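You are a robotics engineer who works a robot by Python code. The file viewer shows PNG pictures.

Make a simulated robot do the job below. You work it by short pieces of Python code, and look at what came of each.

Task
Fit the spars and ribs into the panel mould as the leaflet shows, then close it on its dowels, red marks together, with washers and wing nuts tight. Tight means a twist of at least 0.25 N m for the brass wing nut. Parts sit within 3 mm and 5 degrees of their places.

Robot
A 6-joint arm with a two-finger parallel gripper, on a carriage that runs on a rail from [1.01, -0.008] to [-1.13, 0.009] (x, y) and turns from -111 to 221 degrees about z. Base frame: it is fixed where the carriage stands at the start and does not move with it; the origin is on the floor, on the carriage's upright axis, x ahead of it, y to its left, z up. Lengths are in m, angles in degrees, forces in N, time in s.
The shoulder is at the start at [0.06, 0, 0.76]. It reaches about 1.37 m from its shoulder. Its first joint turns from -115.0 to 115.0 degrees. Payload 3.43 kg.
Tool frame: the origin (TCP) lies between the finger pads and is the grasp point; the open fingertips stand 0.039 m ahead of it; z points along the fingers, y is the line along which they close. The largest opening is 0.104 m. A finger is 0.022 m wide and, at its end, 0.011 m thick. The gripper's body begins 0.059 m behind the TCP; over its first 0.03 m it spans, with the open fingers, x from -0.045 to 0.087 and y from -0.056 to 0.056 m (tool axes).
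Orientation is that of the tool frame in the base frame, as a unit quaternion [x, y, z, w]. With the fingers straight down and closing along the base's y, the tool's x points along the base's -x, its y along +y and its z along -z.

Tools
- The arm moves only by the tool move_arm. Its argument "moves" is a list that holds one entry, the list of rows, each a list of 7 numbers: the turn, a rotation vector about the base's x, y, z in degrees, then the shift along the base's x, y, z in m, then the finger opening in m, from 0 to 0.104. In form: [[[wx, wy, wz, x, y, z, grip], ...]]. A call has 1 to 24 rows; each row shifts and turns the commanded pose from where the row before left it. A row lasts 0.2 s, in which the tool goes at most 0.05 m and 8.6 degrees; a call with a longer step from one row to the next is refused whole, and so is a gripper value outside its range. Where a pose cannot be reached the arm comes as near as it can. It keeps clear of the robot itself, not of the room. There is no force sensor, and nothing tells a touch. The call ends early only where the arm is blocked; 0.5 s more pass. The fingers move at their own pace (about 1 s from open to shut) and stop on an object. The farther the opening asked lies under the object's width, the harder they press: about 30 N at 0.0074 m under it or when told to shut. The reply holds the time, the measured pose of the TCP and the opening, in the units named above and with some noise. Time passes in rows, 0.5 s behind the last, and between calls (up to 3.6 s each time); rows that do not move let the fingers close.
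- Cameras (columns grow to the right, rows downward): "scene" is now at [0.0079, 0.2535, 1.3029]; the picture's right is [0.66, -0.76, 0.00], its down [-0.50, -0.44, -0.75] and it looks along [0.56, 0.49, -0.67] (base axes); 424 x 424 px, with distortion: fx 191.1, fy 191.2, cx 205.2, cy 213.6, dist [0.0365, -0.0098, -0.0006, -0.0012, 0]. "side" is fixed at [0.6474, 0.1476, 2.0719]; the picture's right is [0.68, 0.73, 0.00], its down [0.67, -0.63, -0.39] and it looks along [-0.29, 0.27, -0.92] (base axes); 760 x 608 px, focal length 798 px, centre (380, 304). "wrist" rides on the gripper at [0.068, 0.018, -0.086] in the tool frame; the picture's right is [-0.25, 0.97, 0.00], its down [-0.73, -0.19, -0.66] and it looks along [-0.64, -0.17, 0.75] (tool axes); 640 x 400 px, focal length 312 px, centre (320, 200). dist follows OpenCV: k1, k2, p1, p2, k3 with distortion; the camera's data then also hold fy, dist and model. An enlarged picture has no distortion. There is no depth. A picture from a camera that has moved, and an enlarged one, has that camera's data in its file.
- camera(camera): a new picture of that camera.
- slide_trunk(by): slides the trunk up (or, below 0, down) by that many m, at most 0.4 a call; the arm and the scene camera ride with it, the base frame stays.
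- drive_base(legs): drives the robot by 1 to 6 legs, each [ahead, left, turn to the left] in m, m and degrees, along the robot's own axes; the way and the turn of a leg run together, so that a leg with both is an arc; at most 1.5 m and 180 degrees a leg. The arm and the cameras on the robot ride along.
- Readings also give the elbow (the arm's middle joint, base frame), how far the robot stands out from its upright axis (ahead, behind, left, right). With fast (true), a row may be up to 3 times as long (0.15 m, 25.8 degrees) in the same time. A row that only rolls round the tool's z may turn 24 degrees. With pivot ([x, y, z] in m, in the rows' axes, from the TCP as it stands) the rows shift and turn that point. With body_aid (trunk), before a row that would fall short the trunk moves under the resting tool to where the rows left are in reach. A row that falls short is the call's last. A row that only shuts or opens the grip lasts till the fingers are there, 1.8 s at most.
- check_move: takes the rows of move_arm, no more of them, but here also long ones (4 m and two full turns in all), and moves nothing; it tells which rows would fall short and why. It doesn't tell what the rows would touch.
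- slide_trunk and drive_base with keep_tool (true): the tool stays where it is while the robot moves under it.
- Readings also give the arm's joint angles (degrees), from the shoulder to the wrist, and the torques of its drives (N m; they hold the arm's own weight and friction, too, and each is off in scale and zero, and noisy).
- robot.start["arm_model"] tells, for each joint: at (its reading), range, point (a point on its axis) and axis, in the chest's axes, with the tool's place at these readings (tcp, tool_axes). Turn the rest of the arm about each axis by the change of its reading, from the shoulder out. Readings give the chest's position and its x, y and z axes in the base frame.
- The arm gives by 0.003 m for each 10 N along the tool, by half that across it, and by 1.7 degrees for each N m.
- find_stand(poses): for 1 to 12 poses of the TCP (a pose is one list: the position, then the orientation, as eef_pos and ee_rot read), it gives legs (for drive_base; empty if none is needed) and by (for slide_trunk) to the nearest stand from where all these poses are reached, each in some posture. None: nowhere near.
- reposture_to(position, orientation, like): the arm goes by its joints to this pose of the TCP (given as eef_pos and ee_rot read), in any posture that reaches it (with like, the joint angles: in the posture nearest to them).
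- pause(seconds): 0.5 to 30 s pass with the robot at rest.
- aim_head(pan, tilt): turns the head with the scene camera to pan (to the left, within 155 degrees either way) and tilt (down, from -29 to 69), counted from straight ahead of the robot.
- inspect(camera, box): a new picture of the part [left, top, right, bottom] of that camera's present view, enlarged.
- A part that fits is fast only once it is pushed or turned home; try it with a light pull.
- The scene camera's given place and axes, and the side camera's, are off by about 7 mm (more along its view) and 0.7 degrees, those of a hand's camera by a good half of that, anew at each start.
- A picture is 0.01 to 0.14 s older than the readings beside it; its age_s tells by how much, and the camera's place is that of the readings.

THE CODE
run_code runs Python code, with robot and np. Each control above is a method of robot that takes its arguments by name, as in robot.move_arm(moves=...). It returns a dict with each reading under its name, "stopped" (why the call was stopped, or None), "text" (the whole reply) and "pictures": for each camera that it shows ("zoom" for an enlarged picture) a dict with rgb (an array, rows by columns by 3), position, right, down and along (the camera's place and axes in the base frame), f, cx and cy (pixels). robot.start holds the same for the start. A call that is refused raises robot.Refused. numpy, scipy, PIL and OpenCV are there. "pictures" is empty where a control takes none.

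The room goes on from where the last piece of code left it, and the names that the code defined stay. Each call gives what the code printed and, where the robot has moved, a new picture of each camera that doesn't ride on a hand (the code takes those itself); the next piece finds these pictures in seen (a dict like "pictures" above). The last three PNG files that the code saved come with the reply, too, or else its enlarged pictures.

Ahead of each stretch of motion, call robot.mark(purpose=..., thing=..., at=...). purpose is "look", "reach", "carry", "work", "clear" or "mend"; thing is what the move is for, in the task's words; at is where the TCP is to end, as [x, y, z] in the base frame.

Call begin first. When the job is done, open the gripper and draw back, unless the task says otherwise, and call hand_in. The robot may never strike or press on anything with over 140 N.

Request:
begin()

```text
The code runs in /workdir/runs/start0.
t: 0.0
eef_pos: [0.9887, 0.0361, 1.0931]
ee_rot: [0.0, 1.0, 0.001, 0.0]
finger_gap: 0.1039
joint angles: [-2.2, 38.7, 0.0, 52.3, 0.0, 89.0, 2.2]
joint torques: [4.41, -63.14, 0.63, -11.29, -0.22, -0.5, 0.07]
elbow: [0.5289, 0.0184, 1.2686]
trunk travel left (down, up): [-0.375, 0.615]
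robot x, y, heading: [-0.0011, 0.0017, 0.3]
stands out: [1.241, 1.361, 0.386, 0.247]
chest position: [-0.0013, 0.0005, 0.7585]
chest axes: [[1.0, 0.0, 0.0], [0.0, 1.0, 0.0], [0.0, 0.0, 1.0]]
head pan, tilt: [40.9, 41.8]
at 0 s; pictures: scene, side
```

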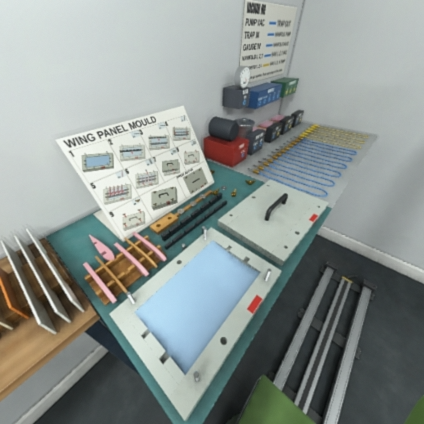

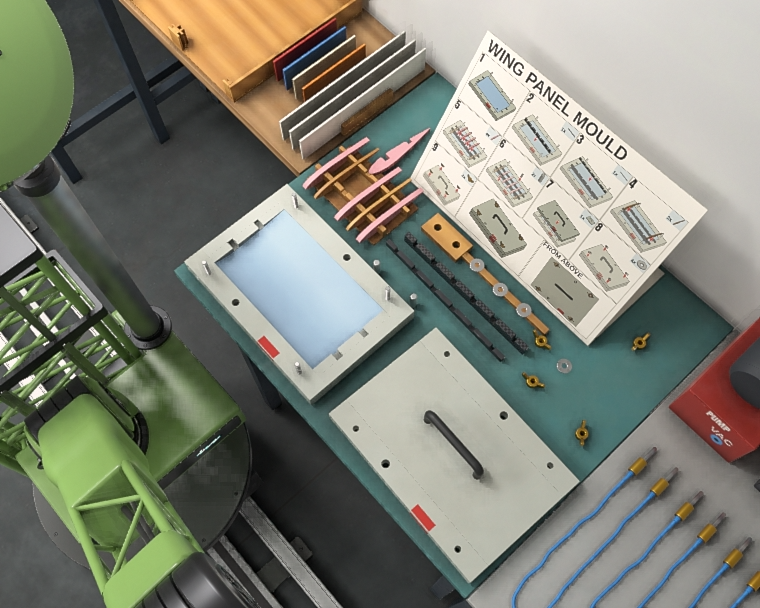

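```python
print(robot.start.keys())
print(robot.start['text'])
print(robot.start['arm_model'])
from PIL import Image
def save(p,name):
    Image.fromarray(p['rgb'] if isinstance(p,dict) else p).save(name)
r=robot.inspect(camera='side',box=[405,20,715,350]); print(r['text']); z=r['pictures']['zoom']; print(z['rgb'].shape, {k:v for k,v in z.items() if k!='rgb'}); save(z,'a.png')
r=robot.inspect(camera='scene',box=[50,95,220,245]); z=r['pictures']['zoom']; save(z,'b.png')
```

```text
dict_keys(['stopped', 'text', 't', 'eef_pos', 'ee_rot', 'finger_gap', 'joint angles', 'joint torques', 'elbow', 'trunk travel left (down, up)', 'robot x, y, heading', 'stands out', 'chest position', 'chest axes', 'head pan, tilt', 'pictures', 'arm_model'])
t: 0.0
eef_pos: [0.9887, 0.0361, 1.0931]
ee_rot: [0.0, 1.0, 0.001, 0.0]
finger_gap: 0.1039
joint angles: [-2.2, 38.7, 0.0, 52.3, 0.0, 89.0, 2.2]
joint torques: [4.41, -63.14, 0.63, -11.29, -0.22, -0.5, 0.07]
elbow: [0.5289, 0.0184, 1.2686]
trunk travel left (down, up): [-0.375, 0.615]
robot x, y, heading: [-0.0011, 0.0017, 0.3]
stands out: [1.241, 1.361, 0.386, 0.247]
chest position: [-0.0013, 0.0005, 0.7585]
chest axes: [[1.0, 0.0, 0.0], [0.0, 1.0, 0.0], [0.0, 0.0, 1.0]]
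head pan, tilt: [40.9, 41.8]
{'at': [-2.2, 38.74, 0.0, 52.26, 0.0, 89.0, 2.2], 'range': [[-112.0, 112.0], [-18.0, 155.0], [0.0, 0.0], [2.0, 147.0], [-164.0, 164.0], [-115.0, 115.0], [-172.0, 172.0]], 'point': [[0.06, 0.0, -0.1], [0.06, 0.0, 0.0], [0.1894, 0.005, 0.1615], [0.5276, 0.018, 0.5092], [0.6755, 0.0237, 0.553], [0.988, 0.0357, 0.5476], [0.988, 0.0357, 0.4776]], 'axis': [[0.0, 0.0, -1.0], [-0.0384, 0.9993, 0.0], [0.0, 0.0, 0.0], [-0.0384, 0.9993, 0.0], [0.9991, 0.0384, -0.0174], [-0.0384, 0.9993, -0.0001], [0.0, -0.0001, -1.0]], 'slides': [False, False, False, False, False, False, False], 'tcp': [0.988, 0.0357, 0.3331], 'tool_axes': [[-1.0, 0.0, 0.0], [0.0, 1.0, -0.0001], [0.0, -0.0001, -1.0]]}
1.84 times; it has an f, cx and cy of its own
(608, 760, 3) {'position': array([0.6474, 0.1476, 2.0719]), 'right': array([0.6802, 0.7331, 0.    ]), 'down': array([ 0.6737, -0.6251, -0.3942]), 'along': array([-0.289 ,  0.2681, -0.919 ]), 'f': 1471.1, 'cx': 59.9, 'cy': 523.2, 'age_s': 0.045}
at 0 s; pictures: a.png, b.png
```

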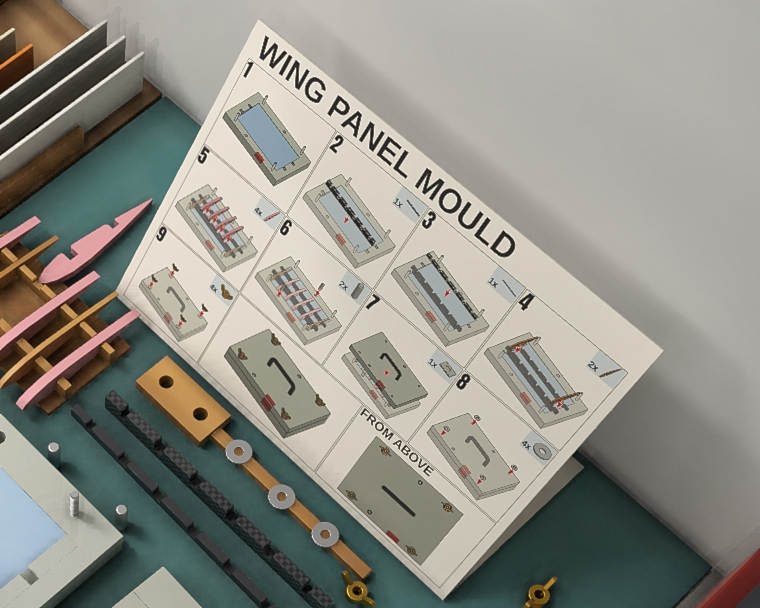

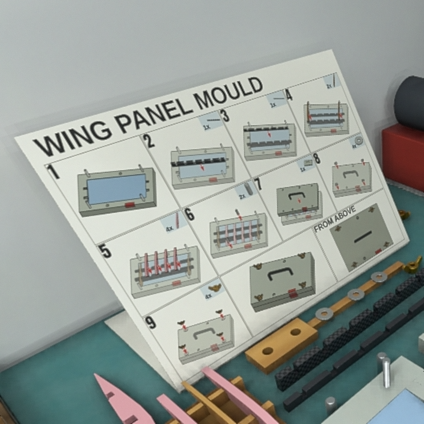

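```python
import cv2
def zoom(cam,box):
    return robot.inspect(camera=cam,box=[int(b) for b in box])['pictures']['zoom']
side=robot.start['pictures']['side']
scene=robot.start['pictures']['scene']
print({k:v for k,v in side.items() if k!='rgb'})
print({k:v for k,v in scene.items() if k!='rgb'})
def ray(p,u,v):
    d=p['along']+p['right']*(u-p['cx'])/p['f']+p['down']*(v-p['cy'])/p.get('fy',p['f'])
    return d/np.linalg.norm(d)
def proj(p,X):
    X=np.asarray(X,float); d=X-p['position']
    z=d@p['along']
    return np.stack([p['cx']+p['f']*(d@p['right'])/z, p['cy']+p.get('fy',p['f'])*(d@p['down'])/z],-1)
def onz(p,u,v,z):
    d=ray(p,u,v); t=(z-p['position'][2])/d[2]
    return p['position']+t*d
# leaflet corners in side image
src=np.float32([[488.5,30.5],[706.5,210],[589,345],[411,179.5]])
W,H=2400,1700
Hm=cv2.getPerspectiveTransform(np.float32([[0,0],[W,0],[W,H],[0,H]]),src)
out=np.zeros((H,W,3),np.uint8)
uu,vv=np.meshgrid(np.arange(W),np.arange(H))
pts=cv2.perspectiveTransform(np.stack([uu,vv],-1).reshape(-1,1,2).astype(np.float32),Hm).reshape(H,W,2)
for x0 in range(400,720,110):
  for y0 in range(20,350,90):
    z=zoom('side',[x0,y0,min(x0+126,760),y0+101])
    s=z['f']/side['f']
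    mx=(pts[...,0]-side['cx'])*s+z['cx']; my=(pts[...,1]-side['cy'])*s+z['cy']
    m=(mx>2)&(mx<757)&(my>2)&(my<605)
    o=cv2.remap(z['rgb'],mx.astype(np.float32),my.astype(np.float32),cv2.INTER_LINEAR)
    out[m]=o[m]
leaf=out
save(out[200:750,0:1250],'a.png');save(out[200:750,1150:],'b.png');save(out[700:1250,0:1250],'c.png')
```

```text
{'position': array([0.6474, 0.1476, 2.0719]), 'right': array([0.6802, 0.7331, 0.    ]), 'down': array([ 0.6737, -0.6251, -0.3942]), 'along': array([-0.289 ,  0.2681, -0.919 ]), 'f': 798.5, 'cx': 380.0, 'cy': 304.0, 'age_s': 0.045}
{'position': array([0.0079, 0.2535, 1.3029]), 'right': array([ 0.655 , -0.7556,  0.    ]), 'down': array([-0.5037, -0.4367, -0.7454]), 'along': array([ 0.5632,  0.4883, -0.6666]), 'f': 191.1, 'cx': 205.2, 'cy': 213.6, 'fy': 191.2, 'dist': array([ 0.0365, -0.0098, -0.0006, -0.0012,  0.    ]), 'model': 'radial', 'age_s': 0.047}
at 0 s; pictures: a.png, b.png, c.png
```

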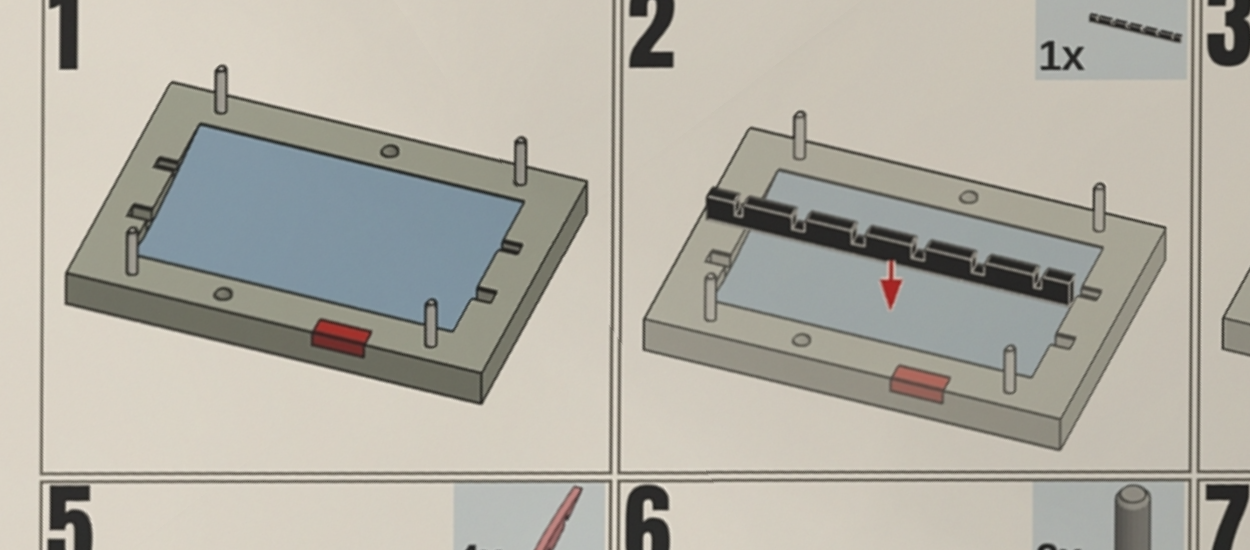

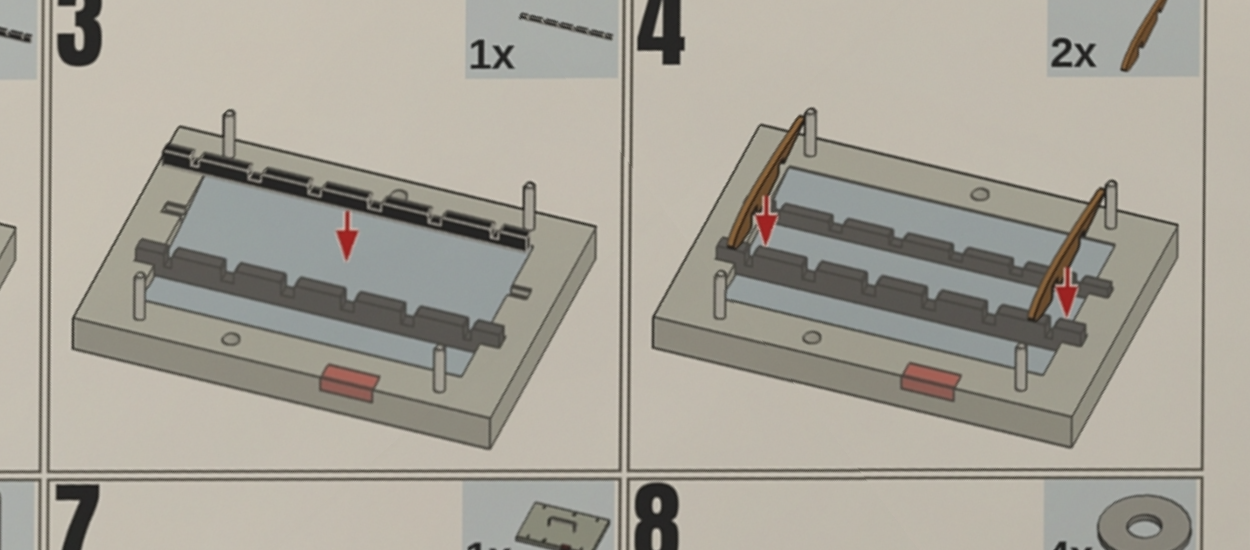

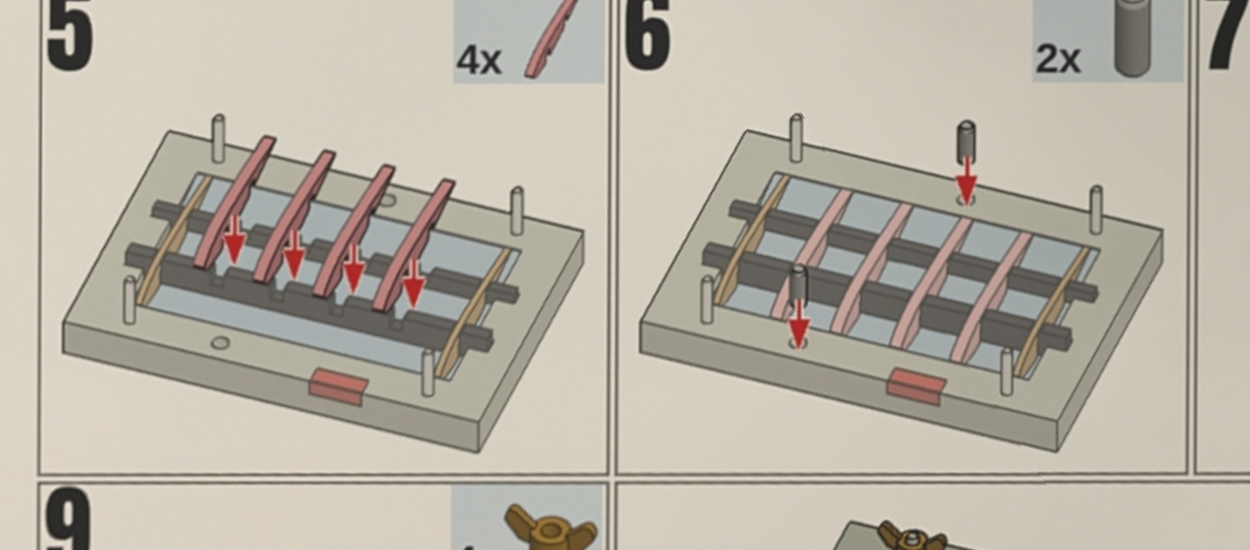

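```python
save(leaf[650:1200,1150:],'a.png');save(leaf[1150:,0:1250],'b.png');save(leaf[1150:,1150:],'c.png')
```

```text
at 0 s; pictures: a.png, b.png, c.png
```

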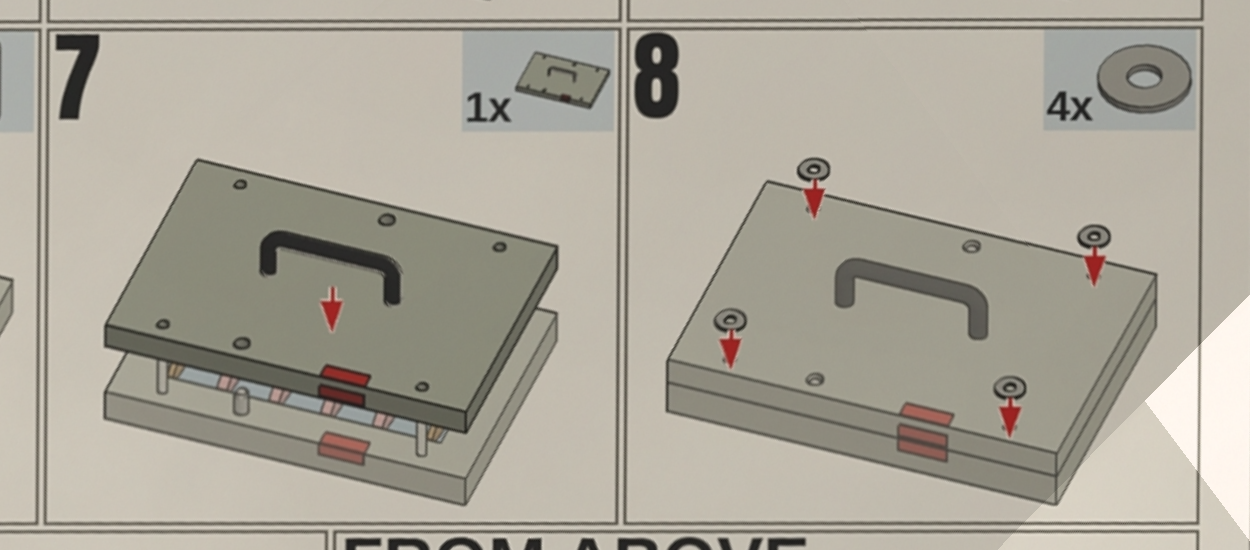

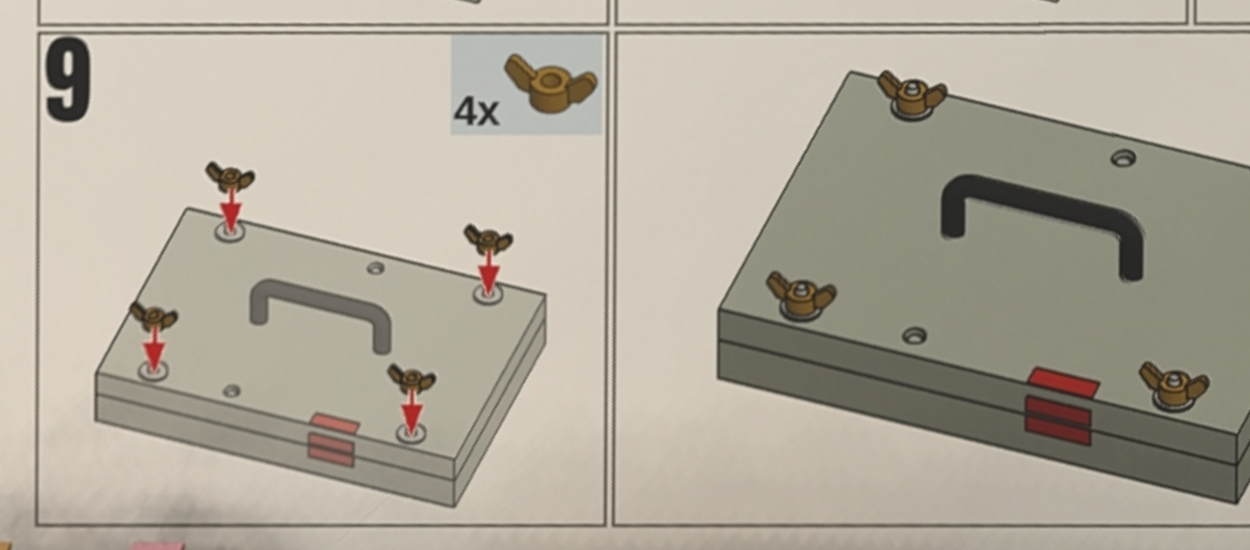

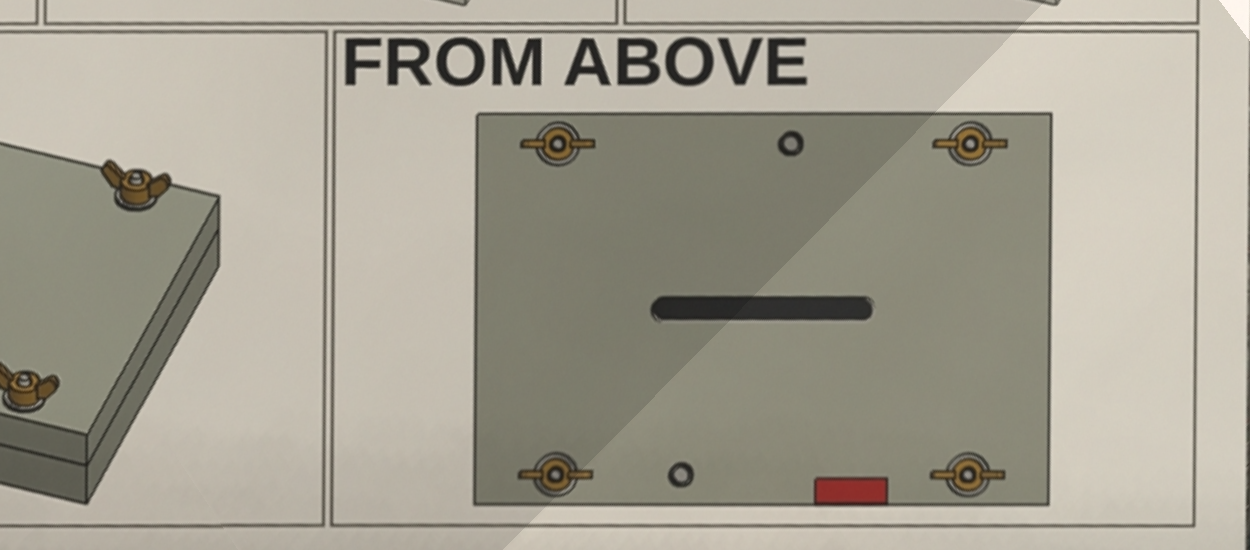

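```python
save(zoom('side',[290,120,445,250]),'a.png');save(zoom('side',[360,200,570,370]),'b.png');save(zoom('side',[490,290,670,450]),'c.png')
```

```text
at 0 s; pictures: a.png, b.png, c.png
```

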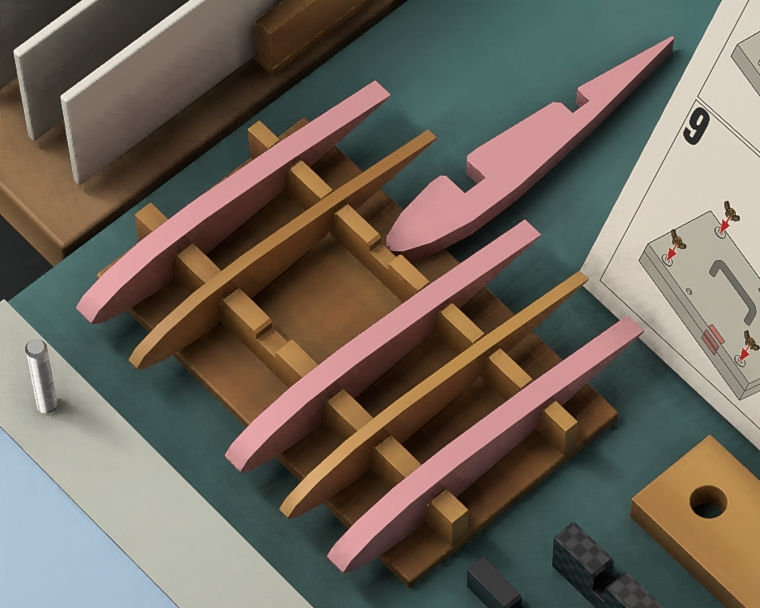

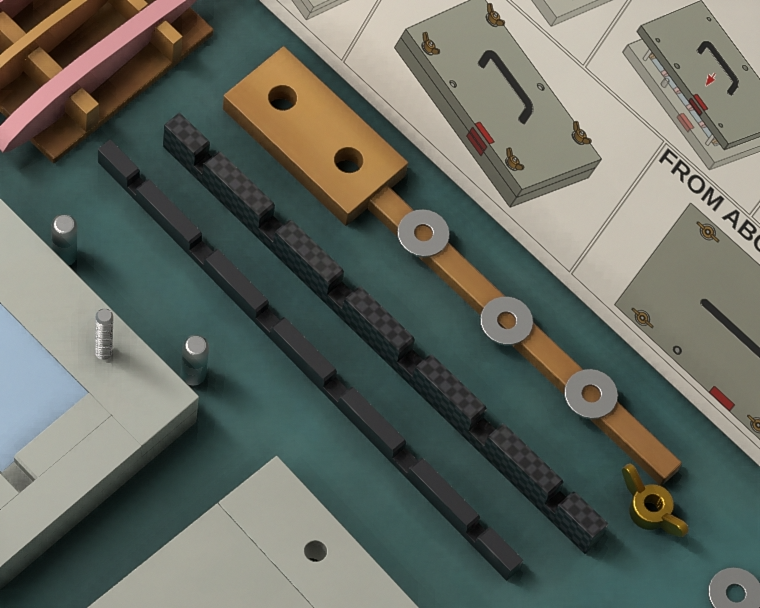

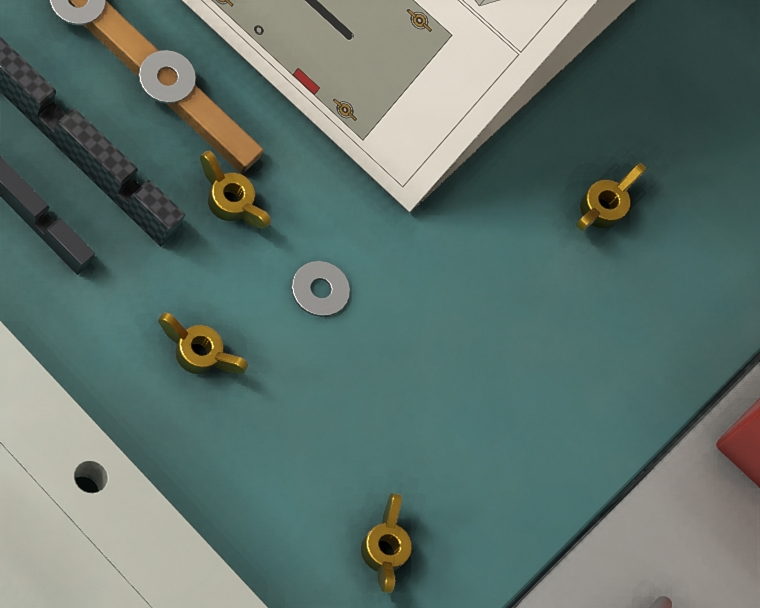

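```python
save(zoom('side',[170,170,430,410]),'a.png');save(zoom('side',[320,320,590,590]),'b.png');save(zoom('scene',[70,215,180,325]),'c.png')
```

```text
at 0 s; pictures: a.png, b.png, c.png
```

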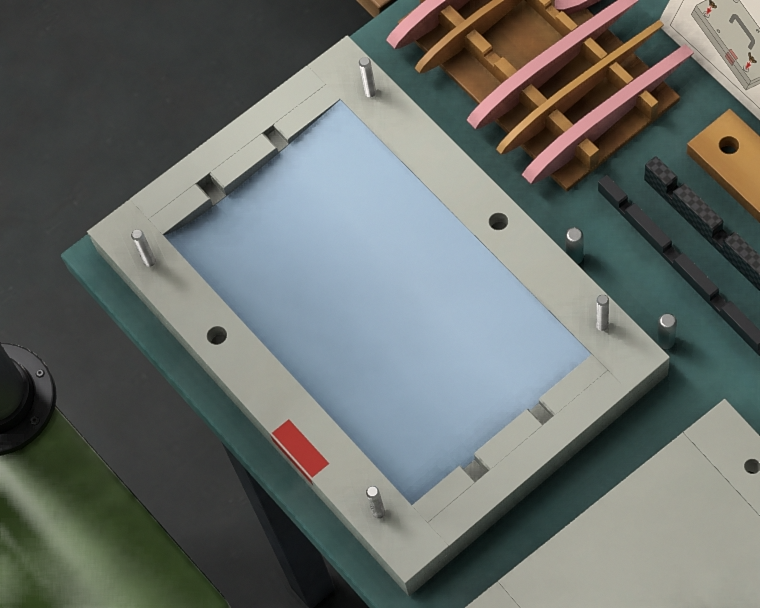

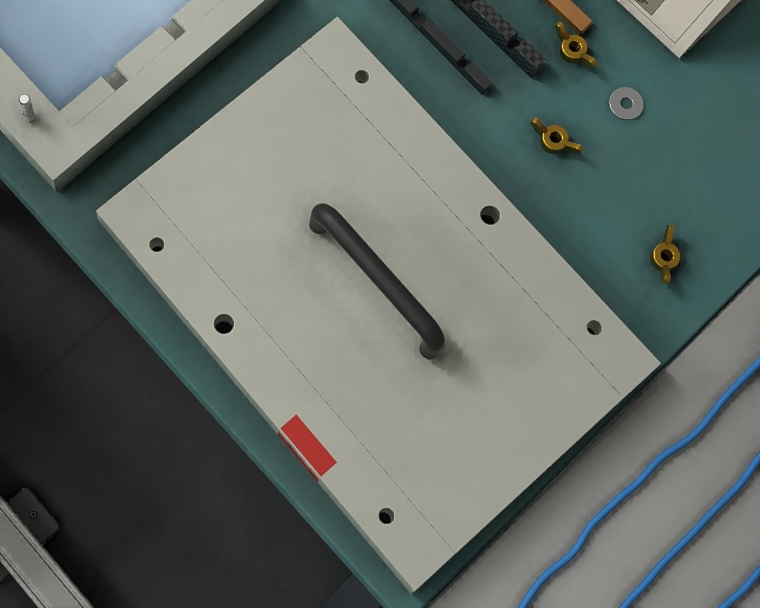

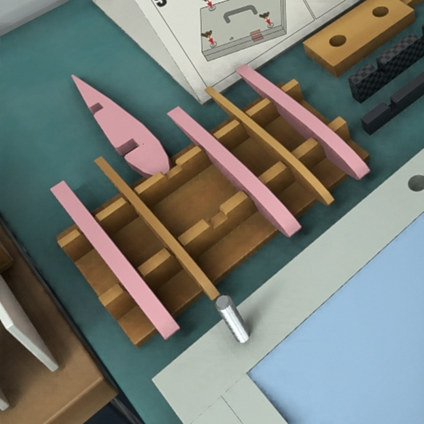

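```python
r=robot.camera(camera='wrist'); w=r['pictures']['wrist']; print({k:v for k,v in w.items() if k!='rgb'}); save(w,'a.png');save(zoom('scene',[100,220,300,420]),'b.png');save(zoom('scene',[140,165,260,285]),'c.png')
```

```text
{'position': array([0.9199, 0.0542, 1.1795]), 'right': array([ 2.523e-01,  9.677e-01, -2.000e-04]), 'down': array([ 0.7298, -0.1902,  0.6566]), 'along': array([ 0.6353, -0.1658, -0.7542]), 'f': 311.7, 'cx': 320.0, 'cy': 200.0, 'age_s': 0.016}
at 0 s; pictures: a.png, b.png, c.png
```

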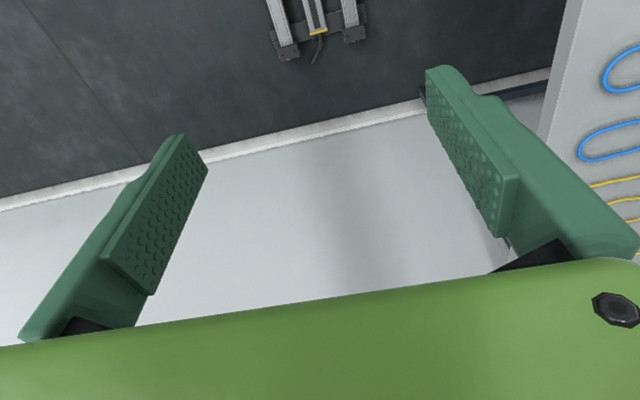

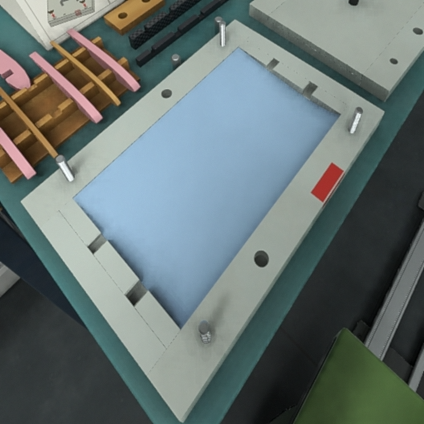

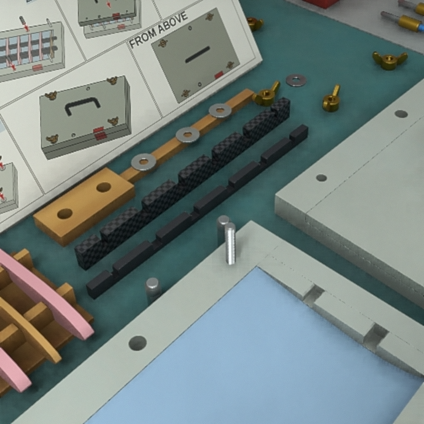

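```python
def tri(obs):
    A=np.zeros((3,3));b=np.zeros(3)
    for p,u,v in obs:
        d=ray(p,u,v);M=np.eye(3)-np.outer(d,d);A+=M;b+=M@p['position']
    X=np.linalg.solve(A,b)
    res=[np.linalg.norm(np.cross(X-p['position'],ray(p,u,v))) for p,u,v in obs]
    return X,res
np.set_printoptions(precision=4,suppress=True,linewidth=160)
zs=zoom('side',[170,170,430,410]); zc=zoom('scene',[100,220,300,420])
for n,a,b in [('FL',(348,36),(22,202)),('FR',(668,358),(235,19)),('NR',(408,581),(384,110)),('NL',(87,232),(182,421)),('hF',(498,221),(166,94)),('hN',(217,335),(261,259)),
  ('sFL',(365,62),(61,159)),('sFR',(602,299),(219,19)),('sNR',(373,492),(359,110)),('sNL',(137,234),(205,327))]:
    print(n,*tri([(zs,*a),(zc,*b)]))
zs2=zoom('side',[360,200,570,370]); zc2=zoom('scene',[140,165,260,285])
for n,a,b in [('w1',(423,232),(144,161)),('w2',(506,320),(188,134)),('w3',(591,393),(220,110)),('w4',(735,593),(295,80)),('d1',(64,224),(152,284)),('d2',(196,345),(223,220)),('h1',(282,97),(65,213)),('h2',(348,160),(104,187)),('lidc',(277,457),(275,195)),('lidh',(315,551),(321,178))]:
    print(n,*tri([(zs2,*a),(zc2,*b)]))
```

```text
FL [-0.004   0.5268  0.8654] [np.float64(0.009921200265571039), np.float64(0.009921200265571388)]
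FR [0.3245 0.5145 0.8878] [np.float64(0.00937906881782886), np.float64(0.009379068817828897)]
NR [0.3212 0.294  0.8943] [np.float64(0.012154406918275892), np.float64(0.01215440691827589)]
NL [0.0003 0.295  0.8915] [np.float64(0.012516324140854823), np.float64(0.01251632414085476)]
hF [0.177  0.5021 0.8804] [np.float64(0.009963880758419119), np.float64(0.00996388075841915)]
hN [0.1143 0.3121 0.8881] [np.float64(0.012015165930294123), np.float64(0.012015165930294064)]
sFL [0.0435 0.5074 0.9114] [np.float64(0.00960942235619336), np.float64(0.009609422356193114)]
sFR [0.279  0.5015 0.9297] [np.float64(0.006601514233924731), np.float64(0.006601514233924873)]
sNR [0.2762 0.3103 0.9308] [np.float64(0.01150304427078416), np.float64(0.011503044270784264)]
sNL [0.0439 0.3127 0.9276] [np.float64(0.012060046756903902), np.float64(0.012060046756904034)]
w1 [0.3316 0.6574 0.868 ] [np.float64(0.009167958310321264), np.float64(0.009167958310320998)]
w2 [0.3894 0.6522 0.8701] [np.float64(0.00917061196134566), np.float64(0.009170611961345427)]
w3 [0.441  0.6537 0.8711] [np.float64(0.009126153829245755), np.float64(0.00912615382924551)]
w4 [0.5486 0.6332 0.8636] [np.float64(0.008965125904775044), np.float64(0.008965125904775328)]
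d1 [0.2205 0.5303 0.8857] [np.float64(0.009934413071635742), np.float64(0.009934413071635869)]
d2 [0.3066 0.5314 0.8899] [np.float64(0.009720311247236324), np.float64(0.00972031124723614)]
h1 [0.2354 0.6607 0.8659] [np.float64(0.008899248774204963), np.float64(0.00889924877420484)]
h2 [0.281  0.659  0.8674] [np.float64(0.008994950665840582), np.float64(0.008994950665840676)]
lidc [0.3677 0.5227 0.881 ] [np.float64(0.009972867842302216), np.float64(0.009972867842302129)]
lidh [0.4111 0.5028 0.8839] [np.float64(0.009973391249321516), np.float64(0.00997339124932146)]
at 0 s; pictures: 026_zoom.png, 027_zoom.png, 028_zoom.png
```

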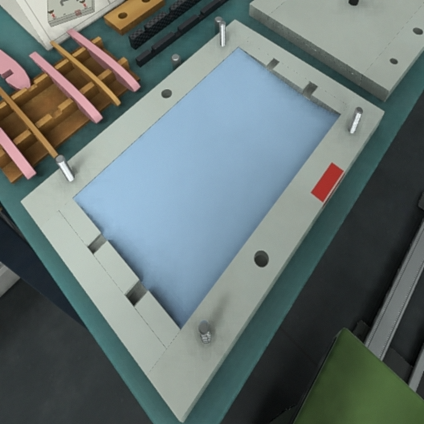

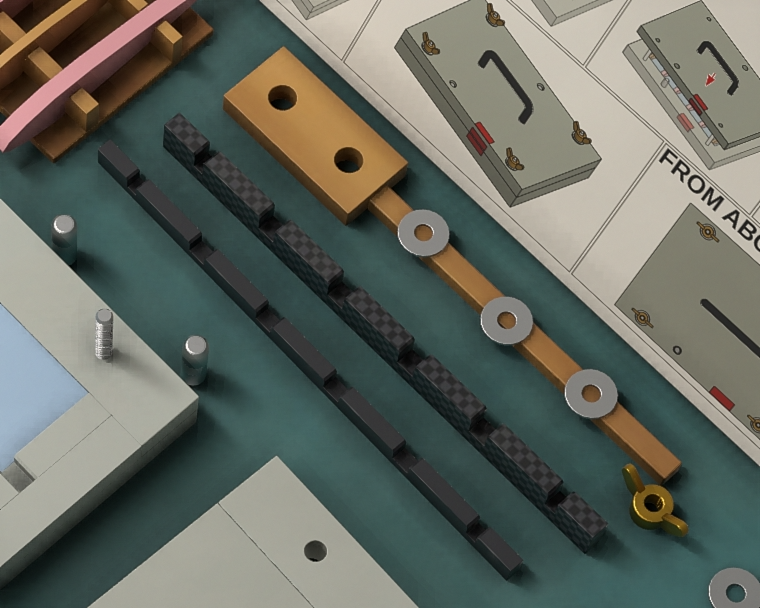

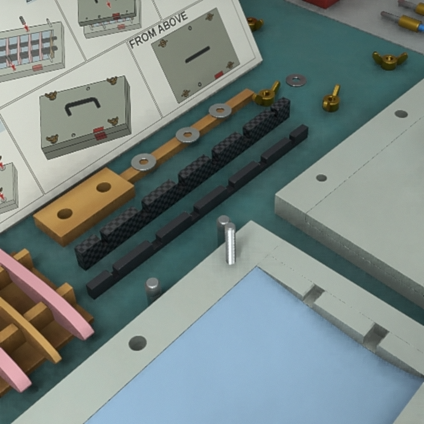

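```python
from scipy.spatial.transform import Rotation as Rot
from scipy.optimize import least_squares
# hi-res mosaic of the side view (6x)
def mosaic(cam,box,base,S=6):
    x0,y0,x1,y1=box
    Hh,Ww=base['rgb'].shape[:2]
    tw,th=int(Ww/S),int(Hh/S)
    out=np.zeros(((y1-y0)*S,(x1-x0)*S,3),np.float32);wt=np.zeros(out.shape[:2],np.float32)
    P=dict(position=base['position'],right=base['right'],down=base['down'],along=base['along'],f=base['f']*S,cx=(base['cx']-x0)*S,cy=(base['cy']-y0)*S)
    for xa in range(x0,x1,tw-10):
        for ya in range(y0,y1,th-10):
            xa2=min(xa,Ww-tw);ya2=min(ya,Hh-th)
            z=zoom(cam,[xa2,ya2,xa2+tw,ya2+th])
            s=z['f']/P['f']
            M=np.float32([[s,0,z['cx']-s*P['cx']+0.5*s-0.5],[0,s,z['cy']-s*P['cy']+0.5*s-0.5]])
            o=cv2.warpAffine(z['rgb'],M,(out.shape[1],out.shape[0]),flags=cv2.INTER_LINEAR|cv2.WARP_INVERSE_MAP)
            wz=np.zeros(z['rgb'].shape[:2],np.uint8);wz[2:-2,2:-2]=1
            wz=cv2.distanceTransform(wz,cv2.DIST_L2,3)
            m=cv2.warpAffine(wz,M,(out.shape[1],out.shape[0]),flags=cv2.INTER_LINEAR|cv2.WARP_INVERSE_MAP)
            out+=o*m[...,None];wt+=m
    P['rgb']=(out/np.maximum(wt,1e-6)[...,None]).astype(np.uint8)
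    return P
side0=mosaic('side',[165,110,680,595],side)
print(side0['rgb'].shape)
def ortho(p,x0,x1,y0,y1,z,res,grid=0.05,gamma=1.0):
    xs=np.arange(x0,x1,res);ys=np.arange(y1,y0,-res)
    X,Y=np.meshgrid(xs,ys)
    uv=proj(p,np.stack([X,Y,np.full_like(X,z)],-1)).astype(np.float32)-0.5
    o=cv2.remap(p['rgb'],uv[...,0],uv[...,1],cv2.INTER_LINEAR)
    if gamma!=1: o=(255*(o/255.)**gamma).astype(np.uint8)
    if grid:
        ov=o.copy()
        for x in np.arange(np.ceil(x0/grid)*grid,x1,grid):
            c=int(round((x-x0)/res));cv2.line(ov,(c,0),(c,o.shape[0]),(255,255,0),1);cv2.putText(o,'%.3f'%x,(c+2,12),0,0.4,(255,255,0),1)
        for y in np.arange(np.ceil(y0/grid)*grid,y1,grid):
            c=int(round((y1-y)/res));cv2.line(ov,(0,c),(o.shape[1],c),(255,255,0),1);cv2.putText(o,'%.3f'%y,(2,c-2),0,0.4,(255,255,0),1)
        o=np.where((ov==(255,255,0)).all(-1,keepdims=True),(0.7*o+0.3*ov).astype(np.uint8),o)
    return o
save(ortho(side0,-0.1,0.8,0.22,0.9,0.855,0.0007),'a.png')
print(robot.find_stand(poses=[[0.04,0.31,0.95,0,1,0,0],[0.62,0.76,0.9,0,1,0,0],[0.05,0.72,0.9,0,1,0,0],[0.55,0.4,1.0,0,1,0,0]])['text'])
```

```text
(2910, 3090, 3)
legs: None
by: None
at 0 s; pictures: scene, side, a.png
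```

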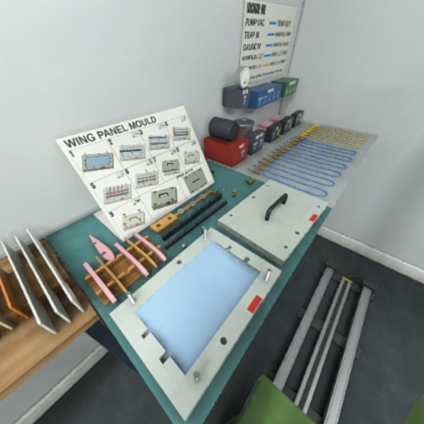

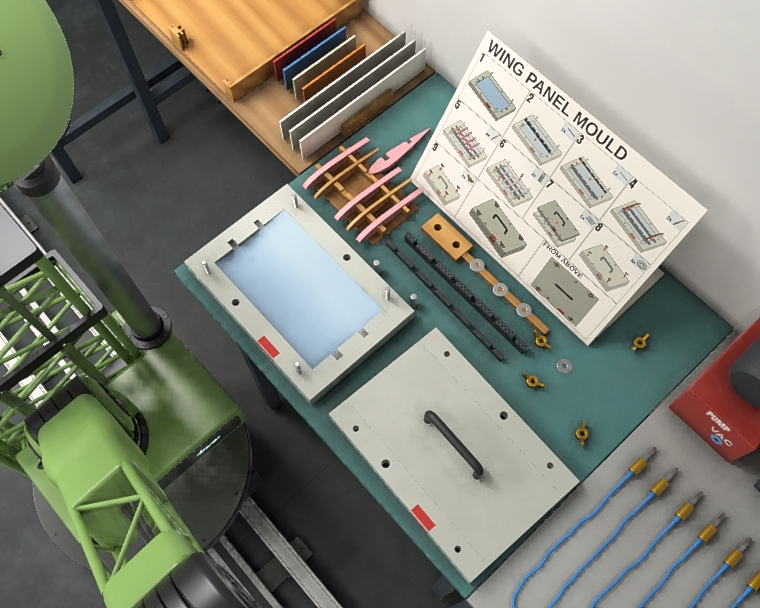

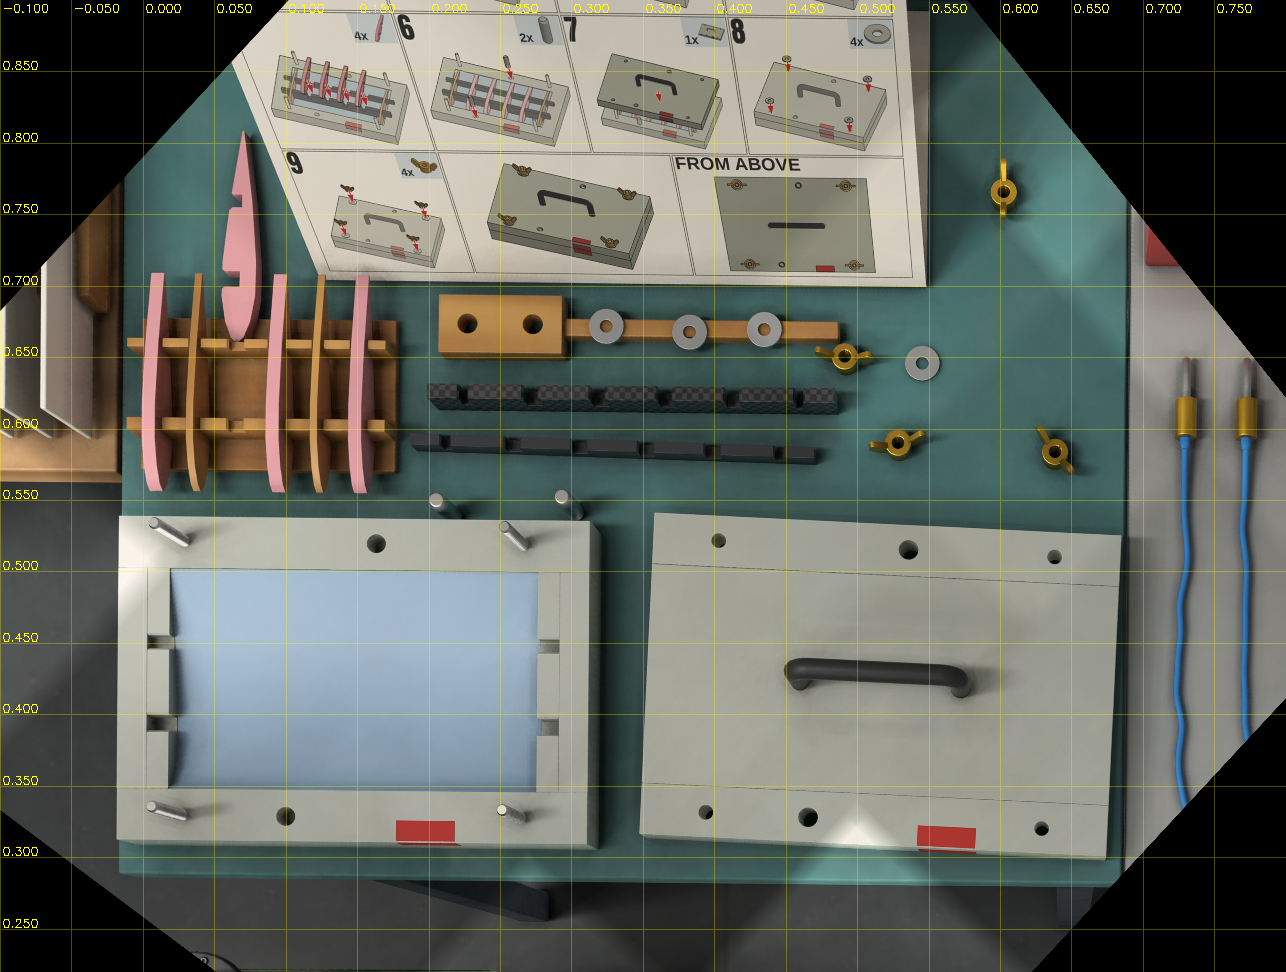

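```python
AM=robot.start['arm_model']
JI=[0,1,3,4,5,6]
def fk(q,full=False):
    # q: 6 joint angles, chest frame
    T=np.eye(4);pts=[]
    for k,j in enumerate(JI):
        a=np.array(AM['axis'][j]);a=a/np.linalg.norm(a);p=np.array(AM['point'][j])
        pts.append(T[:3,:3]@p+T[:3,3])
        R=Rot.from_rotvec(a*np.radians(q[k]-AM['at'][j])).as_matrix()
        M=np.eye(4);M[:3,:3]=R;M[:3,3]=p-R@p
        T=T@M
    P=T[:3,:3]@np.array(AM['tcp'])+T[:3,3];R=T[:3,:3]@np.array(AM['tool_axes']).T
    return (P,R,pts) if full else (P,R)
LO=np.array([AM['range'][j][0] for j in JI]);HI=np.array([AM['range'][j][1] for j in JI])
def ik(P,R,stand,q0):
    x,h,z=stand
    Rc=Rot.from_euler('z',h,degrees=True).as_matrix()
    Pl=Rc.T@(np.array(P)-np.array([x,-0.008*x,z]));Rl=Rc.T@R
    def f(q):
        p,r=fk(q);return np.r_[p-Pl,0.3*Rot.from_matrix(r@Rl.T).as_rotvec()]
    s=least_squares(f,np.clip(q0,LO+1e-3,HI-1e-3),bounds=(LO,HI))
    return s.x,np.linalg.norm(s.fun)
def Rdown(yaw):
    # yaw 0: tool x=-X, y=+Y ; turned about base z by yaw
    return Rot.from_euler('z',yaw,degrees=True).as_matrix()@np.diag([-1.,1,-1])
q0=np.array([-40,38,52,0,89,2.])
pts={'studNL':(0.04,0.315,0.96),'studNLhi':(0.04,0.315,1.06),'studFR':(0.28,0.51,0.96),'rib':(0.06,0.73,0.89),'nutfar':(0.6,0.76,0.89),'nut':(0.64,0.58,0.89),'lid':(0.51,0.41,0.95),'lidhi':(0.16,0.41,1.06)}
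for st in [(-0.3,0,0.76),(-0.3,45,0.76),(-0.3,45,1.0),(-0.25,45,1.0),(-0.2,45,1.0),(-0.4,45,1.0)]:
    print(st)
    for n,p in pts.items():
        q,e=ik(p,Rdown(45),st,q0);print('  ',n,q.round(0),round(e,4))
for P in [[[0.04,0.31,0.95,0,1,0,0]],[[0.04,0.31,0.95,0,1,0,0],[0.5,0.6,0.9,0,1,0,0]],[[0.62,0.76,0.9,0,1,0,0]],[[0.04,0.31,0.95,0,1,0,0],[0.6,0.76,0.9,0,1,0,0]]]:
    print(robot.find_stand(poses=P)['text'])
```

```text
(-0.3, 0, 0.76)
   studNL [-48.   0. 132.   0.  48.   3.] 0.0
   studNLhi [-48.  -4. 123.   0.  62.   3.] 0.0
   studFR [-44.  23.  99.   0.  58.  -1.] 0.0
   rib [-68.  30.  95.   0.  54.  23.] 0.0
   nutfar [-42.  69.  10.   0.  99.  -3.] 0.0235
   nut [-33.  55.  43.   0.  82. -12.] 0.0
   lid [-29.  33.  81.   0.  66. -16.] 0.0
   lidhi [-46.   8. 109.   0.  64.   1.] 0.0
(-0.3, 45, 0.76)
   studNL [  3.  -1. 134.   0.  48.  -3.] 0.0
   studNLhi [  3.  -6. 124.   0.  62.  -3.] 0.0
   studFR [  4.  22. 101.   0.  57.  -4.] 0.0
   rib [-20.  28. 100.   0.  52.  20.] 0.0
   nutfar [  5.  69.  10.   0. 100.  -5.] 0.0121
   nut [ 14.  54.  45.   0.  81. -14.] 0.0
   lid [ 20.  33.  82.   0.  65. -20.] 0.0
   lidhi [  4.   6. 110.   0.  63.  -4.] 0.0
(-0.3, 45, 1.0)
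   studNL [  3.  22. 147.   0.  14.  -3.] 0.0271
   studNLhi [  3.  10. 145.   0.  25.  -3.] 0.0
   studFR [  4.  35. 114.   0.  32.  -4.] 0.0
   rib [-20.  42. 110.   0.  29.  20.] 0.0
   nutfar [ 5. 70. 37.  0. 73. -5.] 0.0
   nut [ 14.  61.  60.   0.  60. -14.] 0.0
   lid [ 20.  43.  94.   0.  42. -20.] 0.0
   lidhi [  4.  19. 128.   0.  33.  -4.] 0.0
(-0.25, 45, 1.0)
   studNL [ -3.  20. 147.   0.  18.   3.] 0.0543
   studNLhi [ -3.   8. 147.   0.  26.   3.] 0.0108
   studFR [  1.  33. 119.   0.  29.  -1.] 0.0
   rib [-24.  41. 112.   0.  27.  24.] 0.0
   nutfar [ 3. 64. 51.  0. 65. -3.] 0.0
   nut [ 13.  57.  69.   0.  54. -13.] 0.0
   lid [ 18.  40. 101.   0.  39. -18.] 0.0
   lidhi [  0.  17. 133.   0.  31.  -0.] 0.0
(-0.2, 45, 1.0)
   studNL [ -9.  19. 147.   0.  22.   9.] 0.0787
   studNLhi [ -9.   6. 147.   0.  30.   9.] 0.0326
   studFR [ -2.  31. 123.   0.  26.   2.] 0.0
   rib [-27.  40. 114.   0.  26.  27.] 0.0
   nutfar [ 2. 60. 60.  0. 59. -2.] 0.0
   nut [ 11.  54.  77.   0.  49. -11.] 0.0
   lid [ 16.  38. 107.   0.  35. -16.] 0.0
   lidhi [ -4.  15. 136.   0.  29.   4.] 0.0
(-0.4, 45, 1.0)
   studNL [ 11.  24. 142.   0.  14. -11.] 0.0
   studNLhi [ 11.  15. 137.   0.  29. -11.] 0.0
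   studFR [  9.  39. 103.   0.  38.  -9.] 0.0
   rib [-14.  44. 103.   0.  33.  14.] 0.0
   nutfar [ 8. 81. 10.  0. 85. -8.] 0.0369
   nut [ 17.  73.  30.   0.  77. -17.] 0.0
   lid [ 22.  49.  79.   0.  51. -22.] 0.0
   lidhi [ 10.  24. 119.   0.  37. -10.] 0.0
legs: [[-0.067, 0.0005, 0.0]]
by: -0.3
legs: None
by: None
legs: [[0.083, -0.0007, 0.0], [0.0, 0.0, -15.0]]
by: 0.2
legs: None
by: None
at 0 s; pictures: scene, side
```

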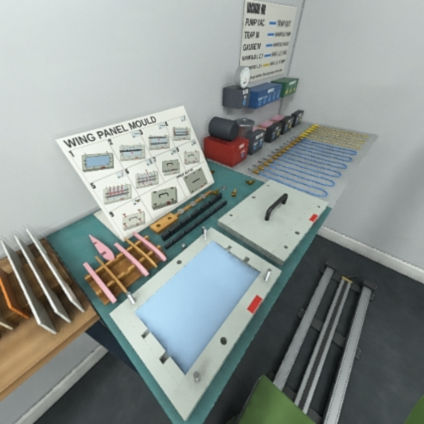

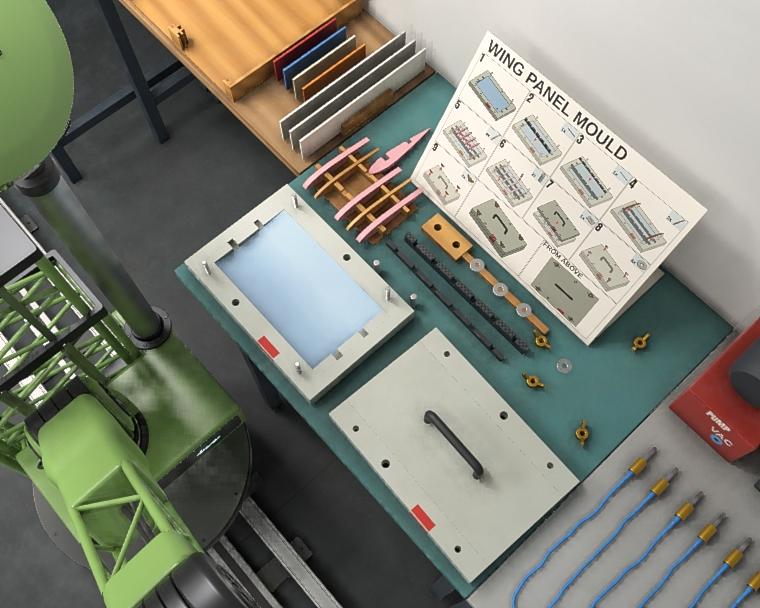

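```python
for i in range(3):
    z=zoom('scene',[100,220,170,290]); print({k:v for k,v in z.items() if k!='rgb'})
for i in range(4):
    r=robot.camera(camera='wrist'); print(r.keys() if i==0 else '', r.get('eef_pos'),r.get('ee_rot'),r['pictures']['wrist']['position'],r['pictures']['wrist']['along'])
scene0=mosaic('scene',[70,165,330,424],scene)
save(scene0,'a.png')
import pickle
pickle.dump((side0,scene0),open('m0.pkl','wb'))
```

```text
{'position': array([0.0079, 0.2535, 1.3029]), 'right': array([ 0.655 , -0.7556,  0.    ]), 'down': array([-0.5037, -0.4367, -0.7454]), 'along': array([ 0.5632,  0.4883, -0.6666]), 'f': 1165.3, 'cx': 635.4, 'cy': -38.7, 'age_s': 0.047}
{'position': array([0.0079, 0.2535, 1.3029]), 'right': array([ 0.655 , -0.7556,  0.    ]), 'down': array([-0.5037, -0.4367, -0.7454]), 'along': array([ 0.5632,  0.4883, -0.6666]), 'f': 1165.3, 'cx': 635.4, 'cy': -38.7, 'age_s': 0.047}
{'position': array([0.0079, 0.2535, 1.3029]), 'right': array([ 0.655 , -0.7556,  0.    ]), 'down': array([-0.5037, -0.4367, -0.7454]), 'along': array([ 0.5632,  0.4883, -0.6666]), 'f': 1165.3, 'cx': 635.4, 'cy': -38.7, 'age_s': 0.047}
dict_keys(['stopped', 'text', 'taken', 'pictures']) None None [0.9199 0.0542 1.1795] [ 0.6353 -0.1658 -0.7542]
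 None None [0.9199 0.0542 1.1795] [ 0.6353 -0.1658 -0.7542]
 None None [0.9199 0.0542 1.1795] [ 0.6353 -0.1658 -0.7542]
 None None [0.9199 0.0542 1.1795] [ 0.6353 -0.1658 -0.7542]
at 0 s; pictures: a.png
```

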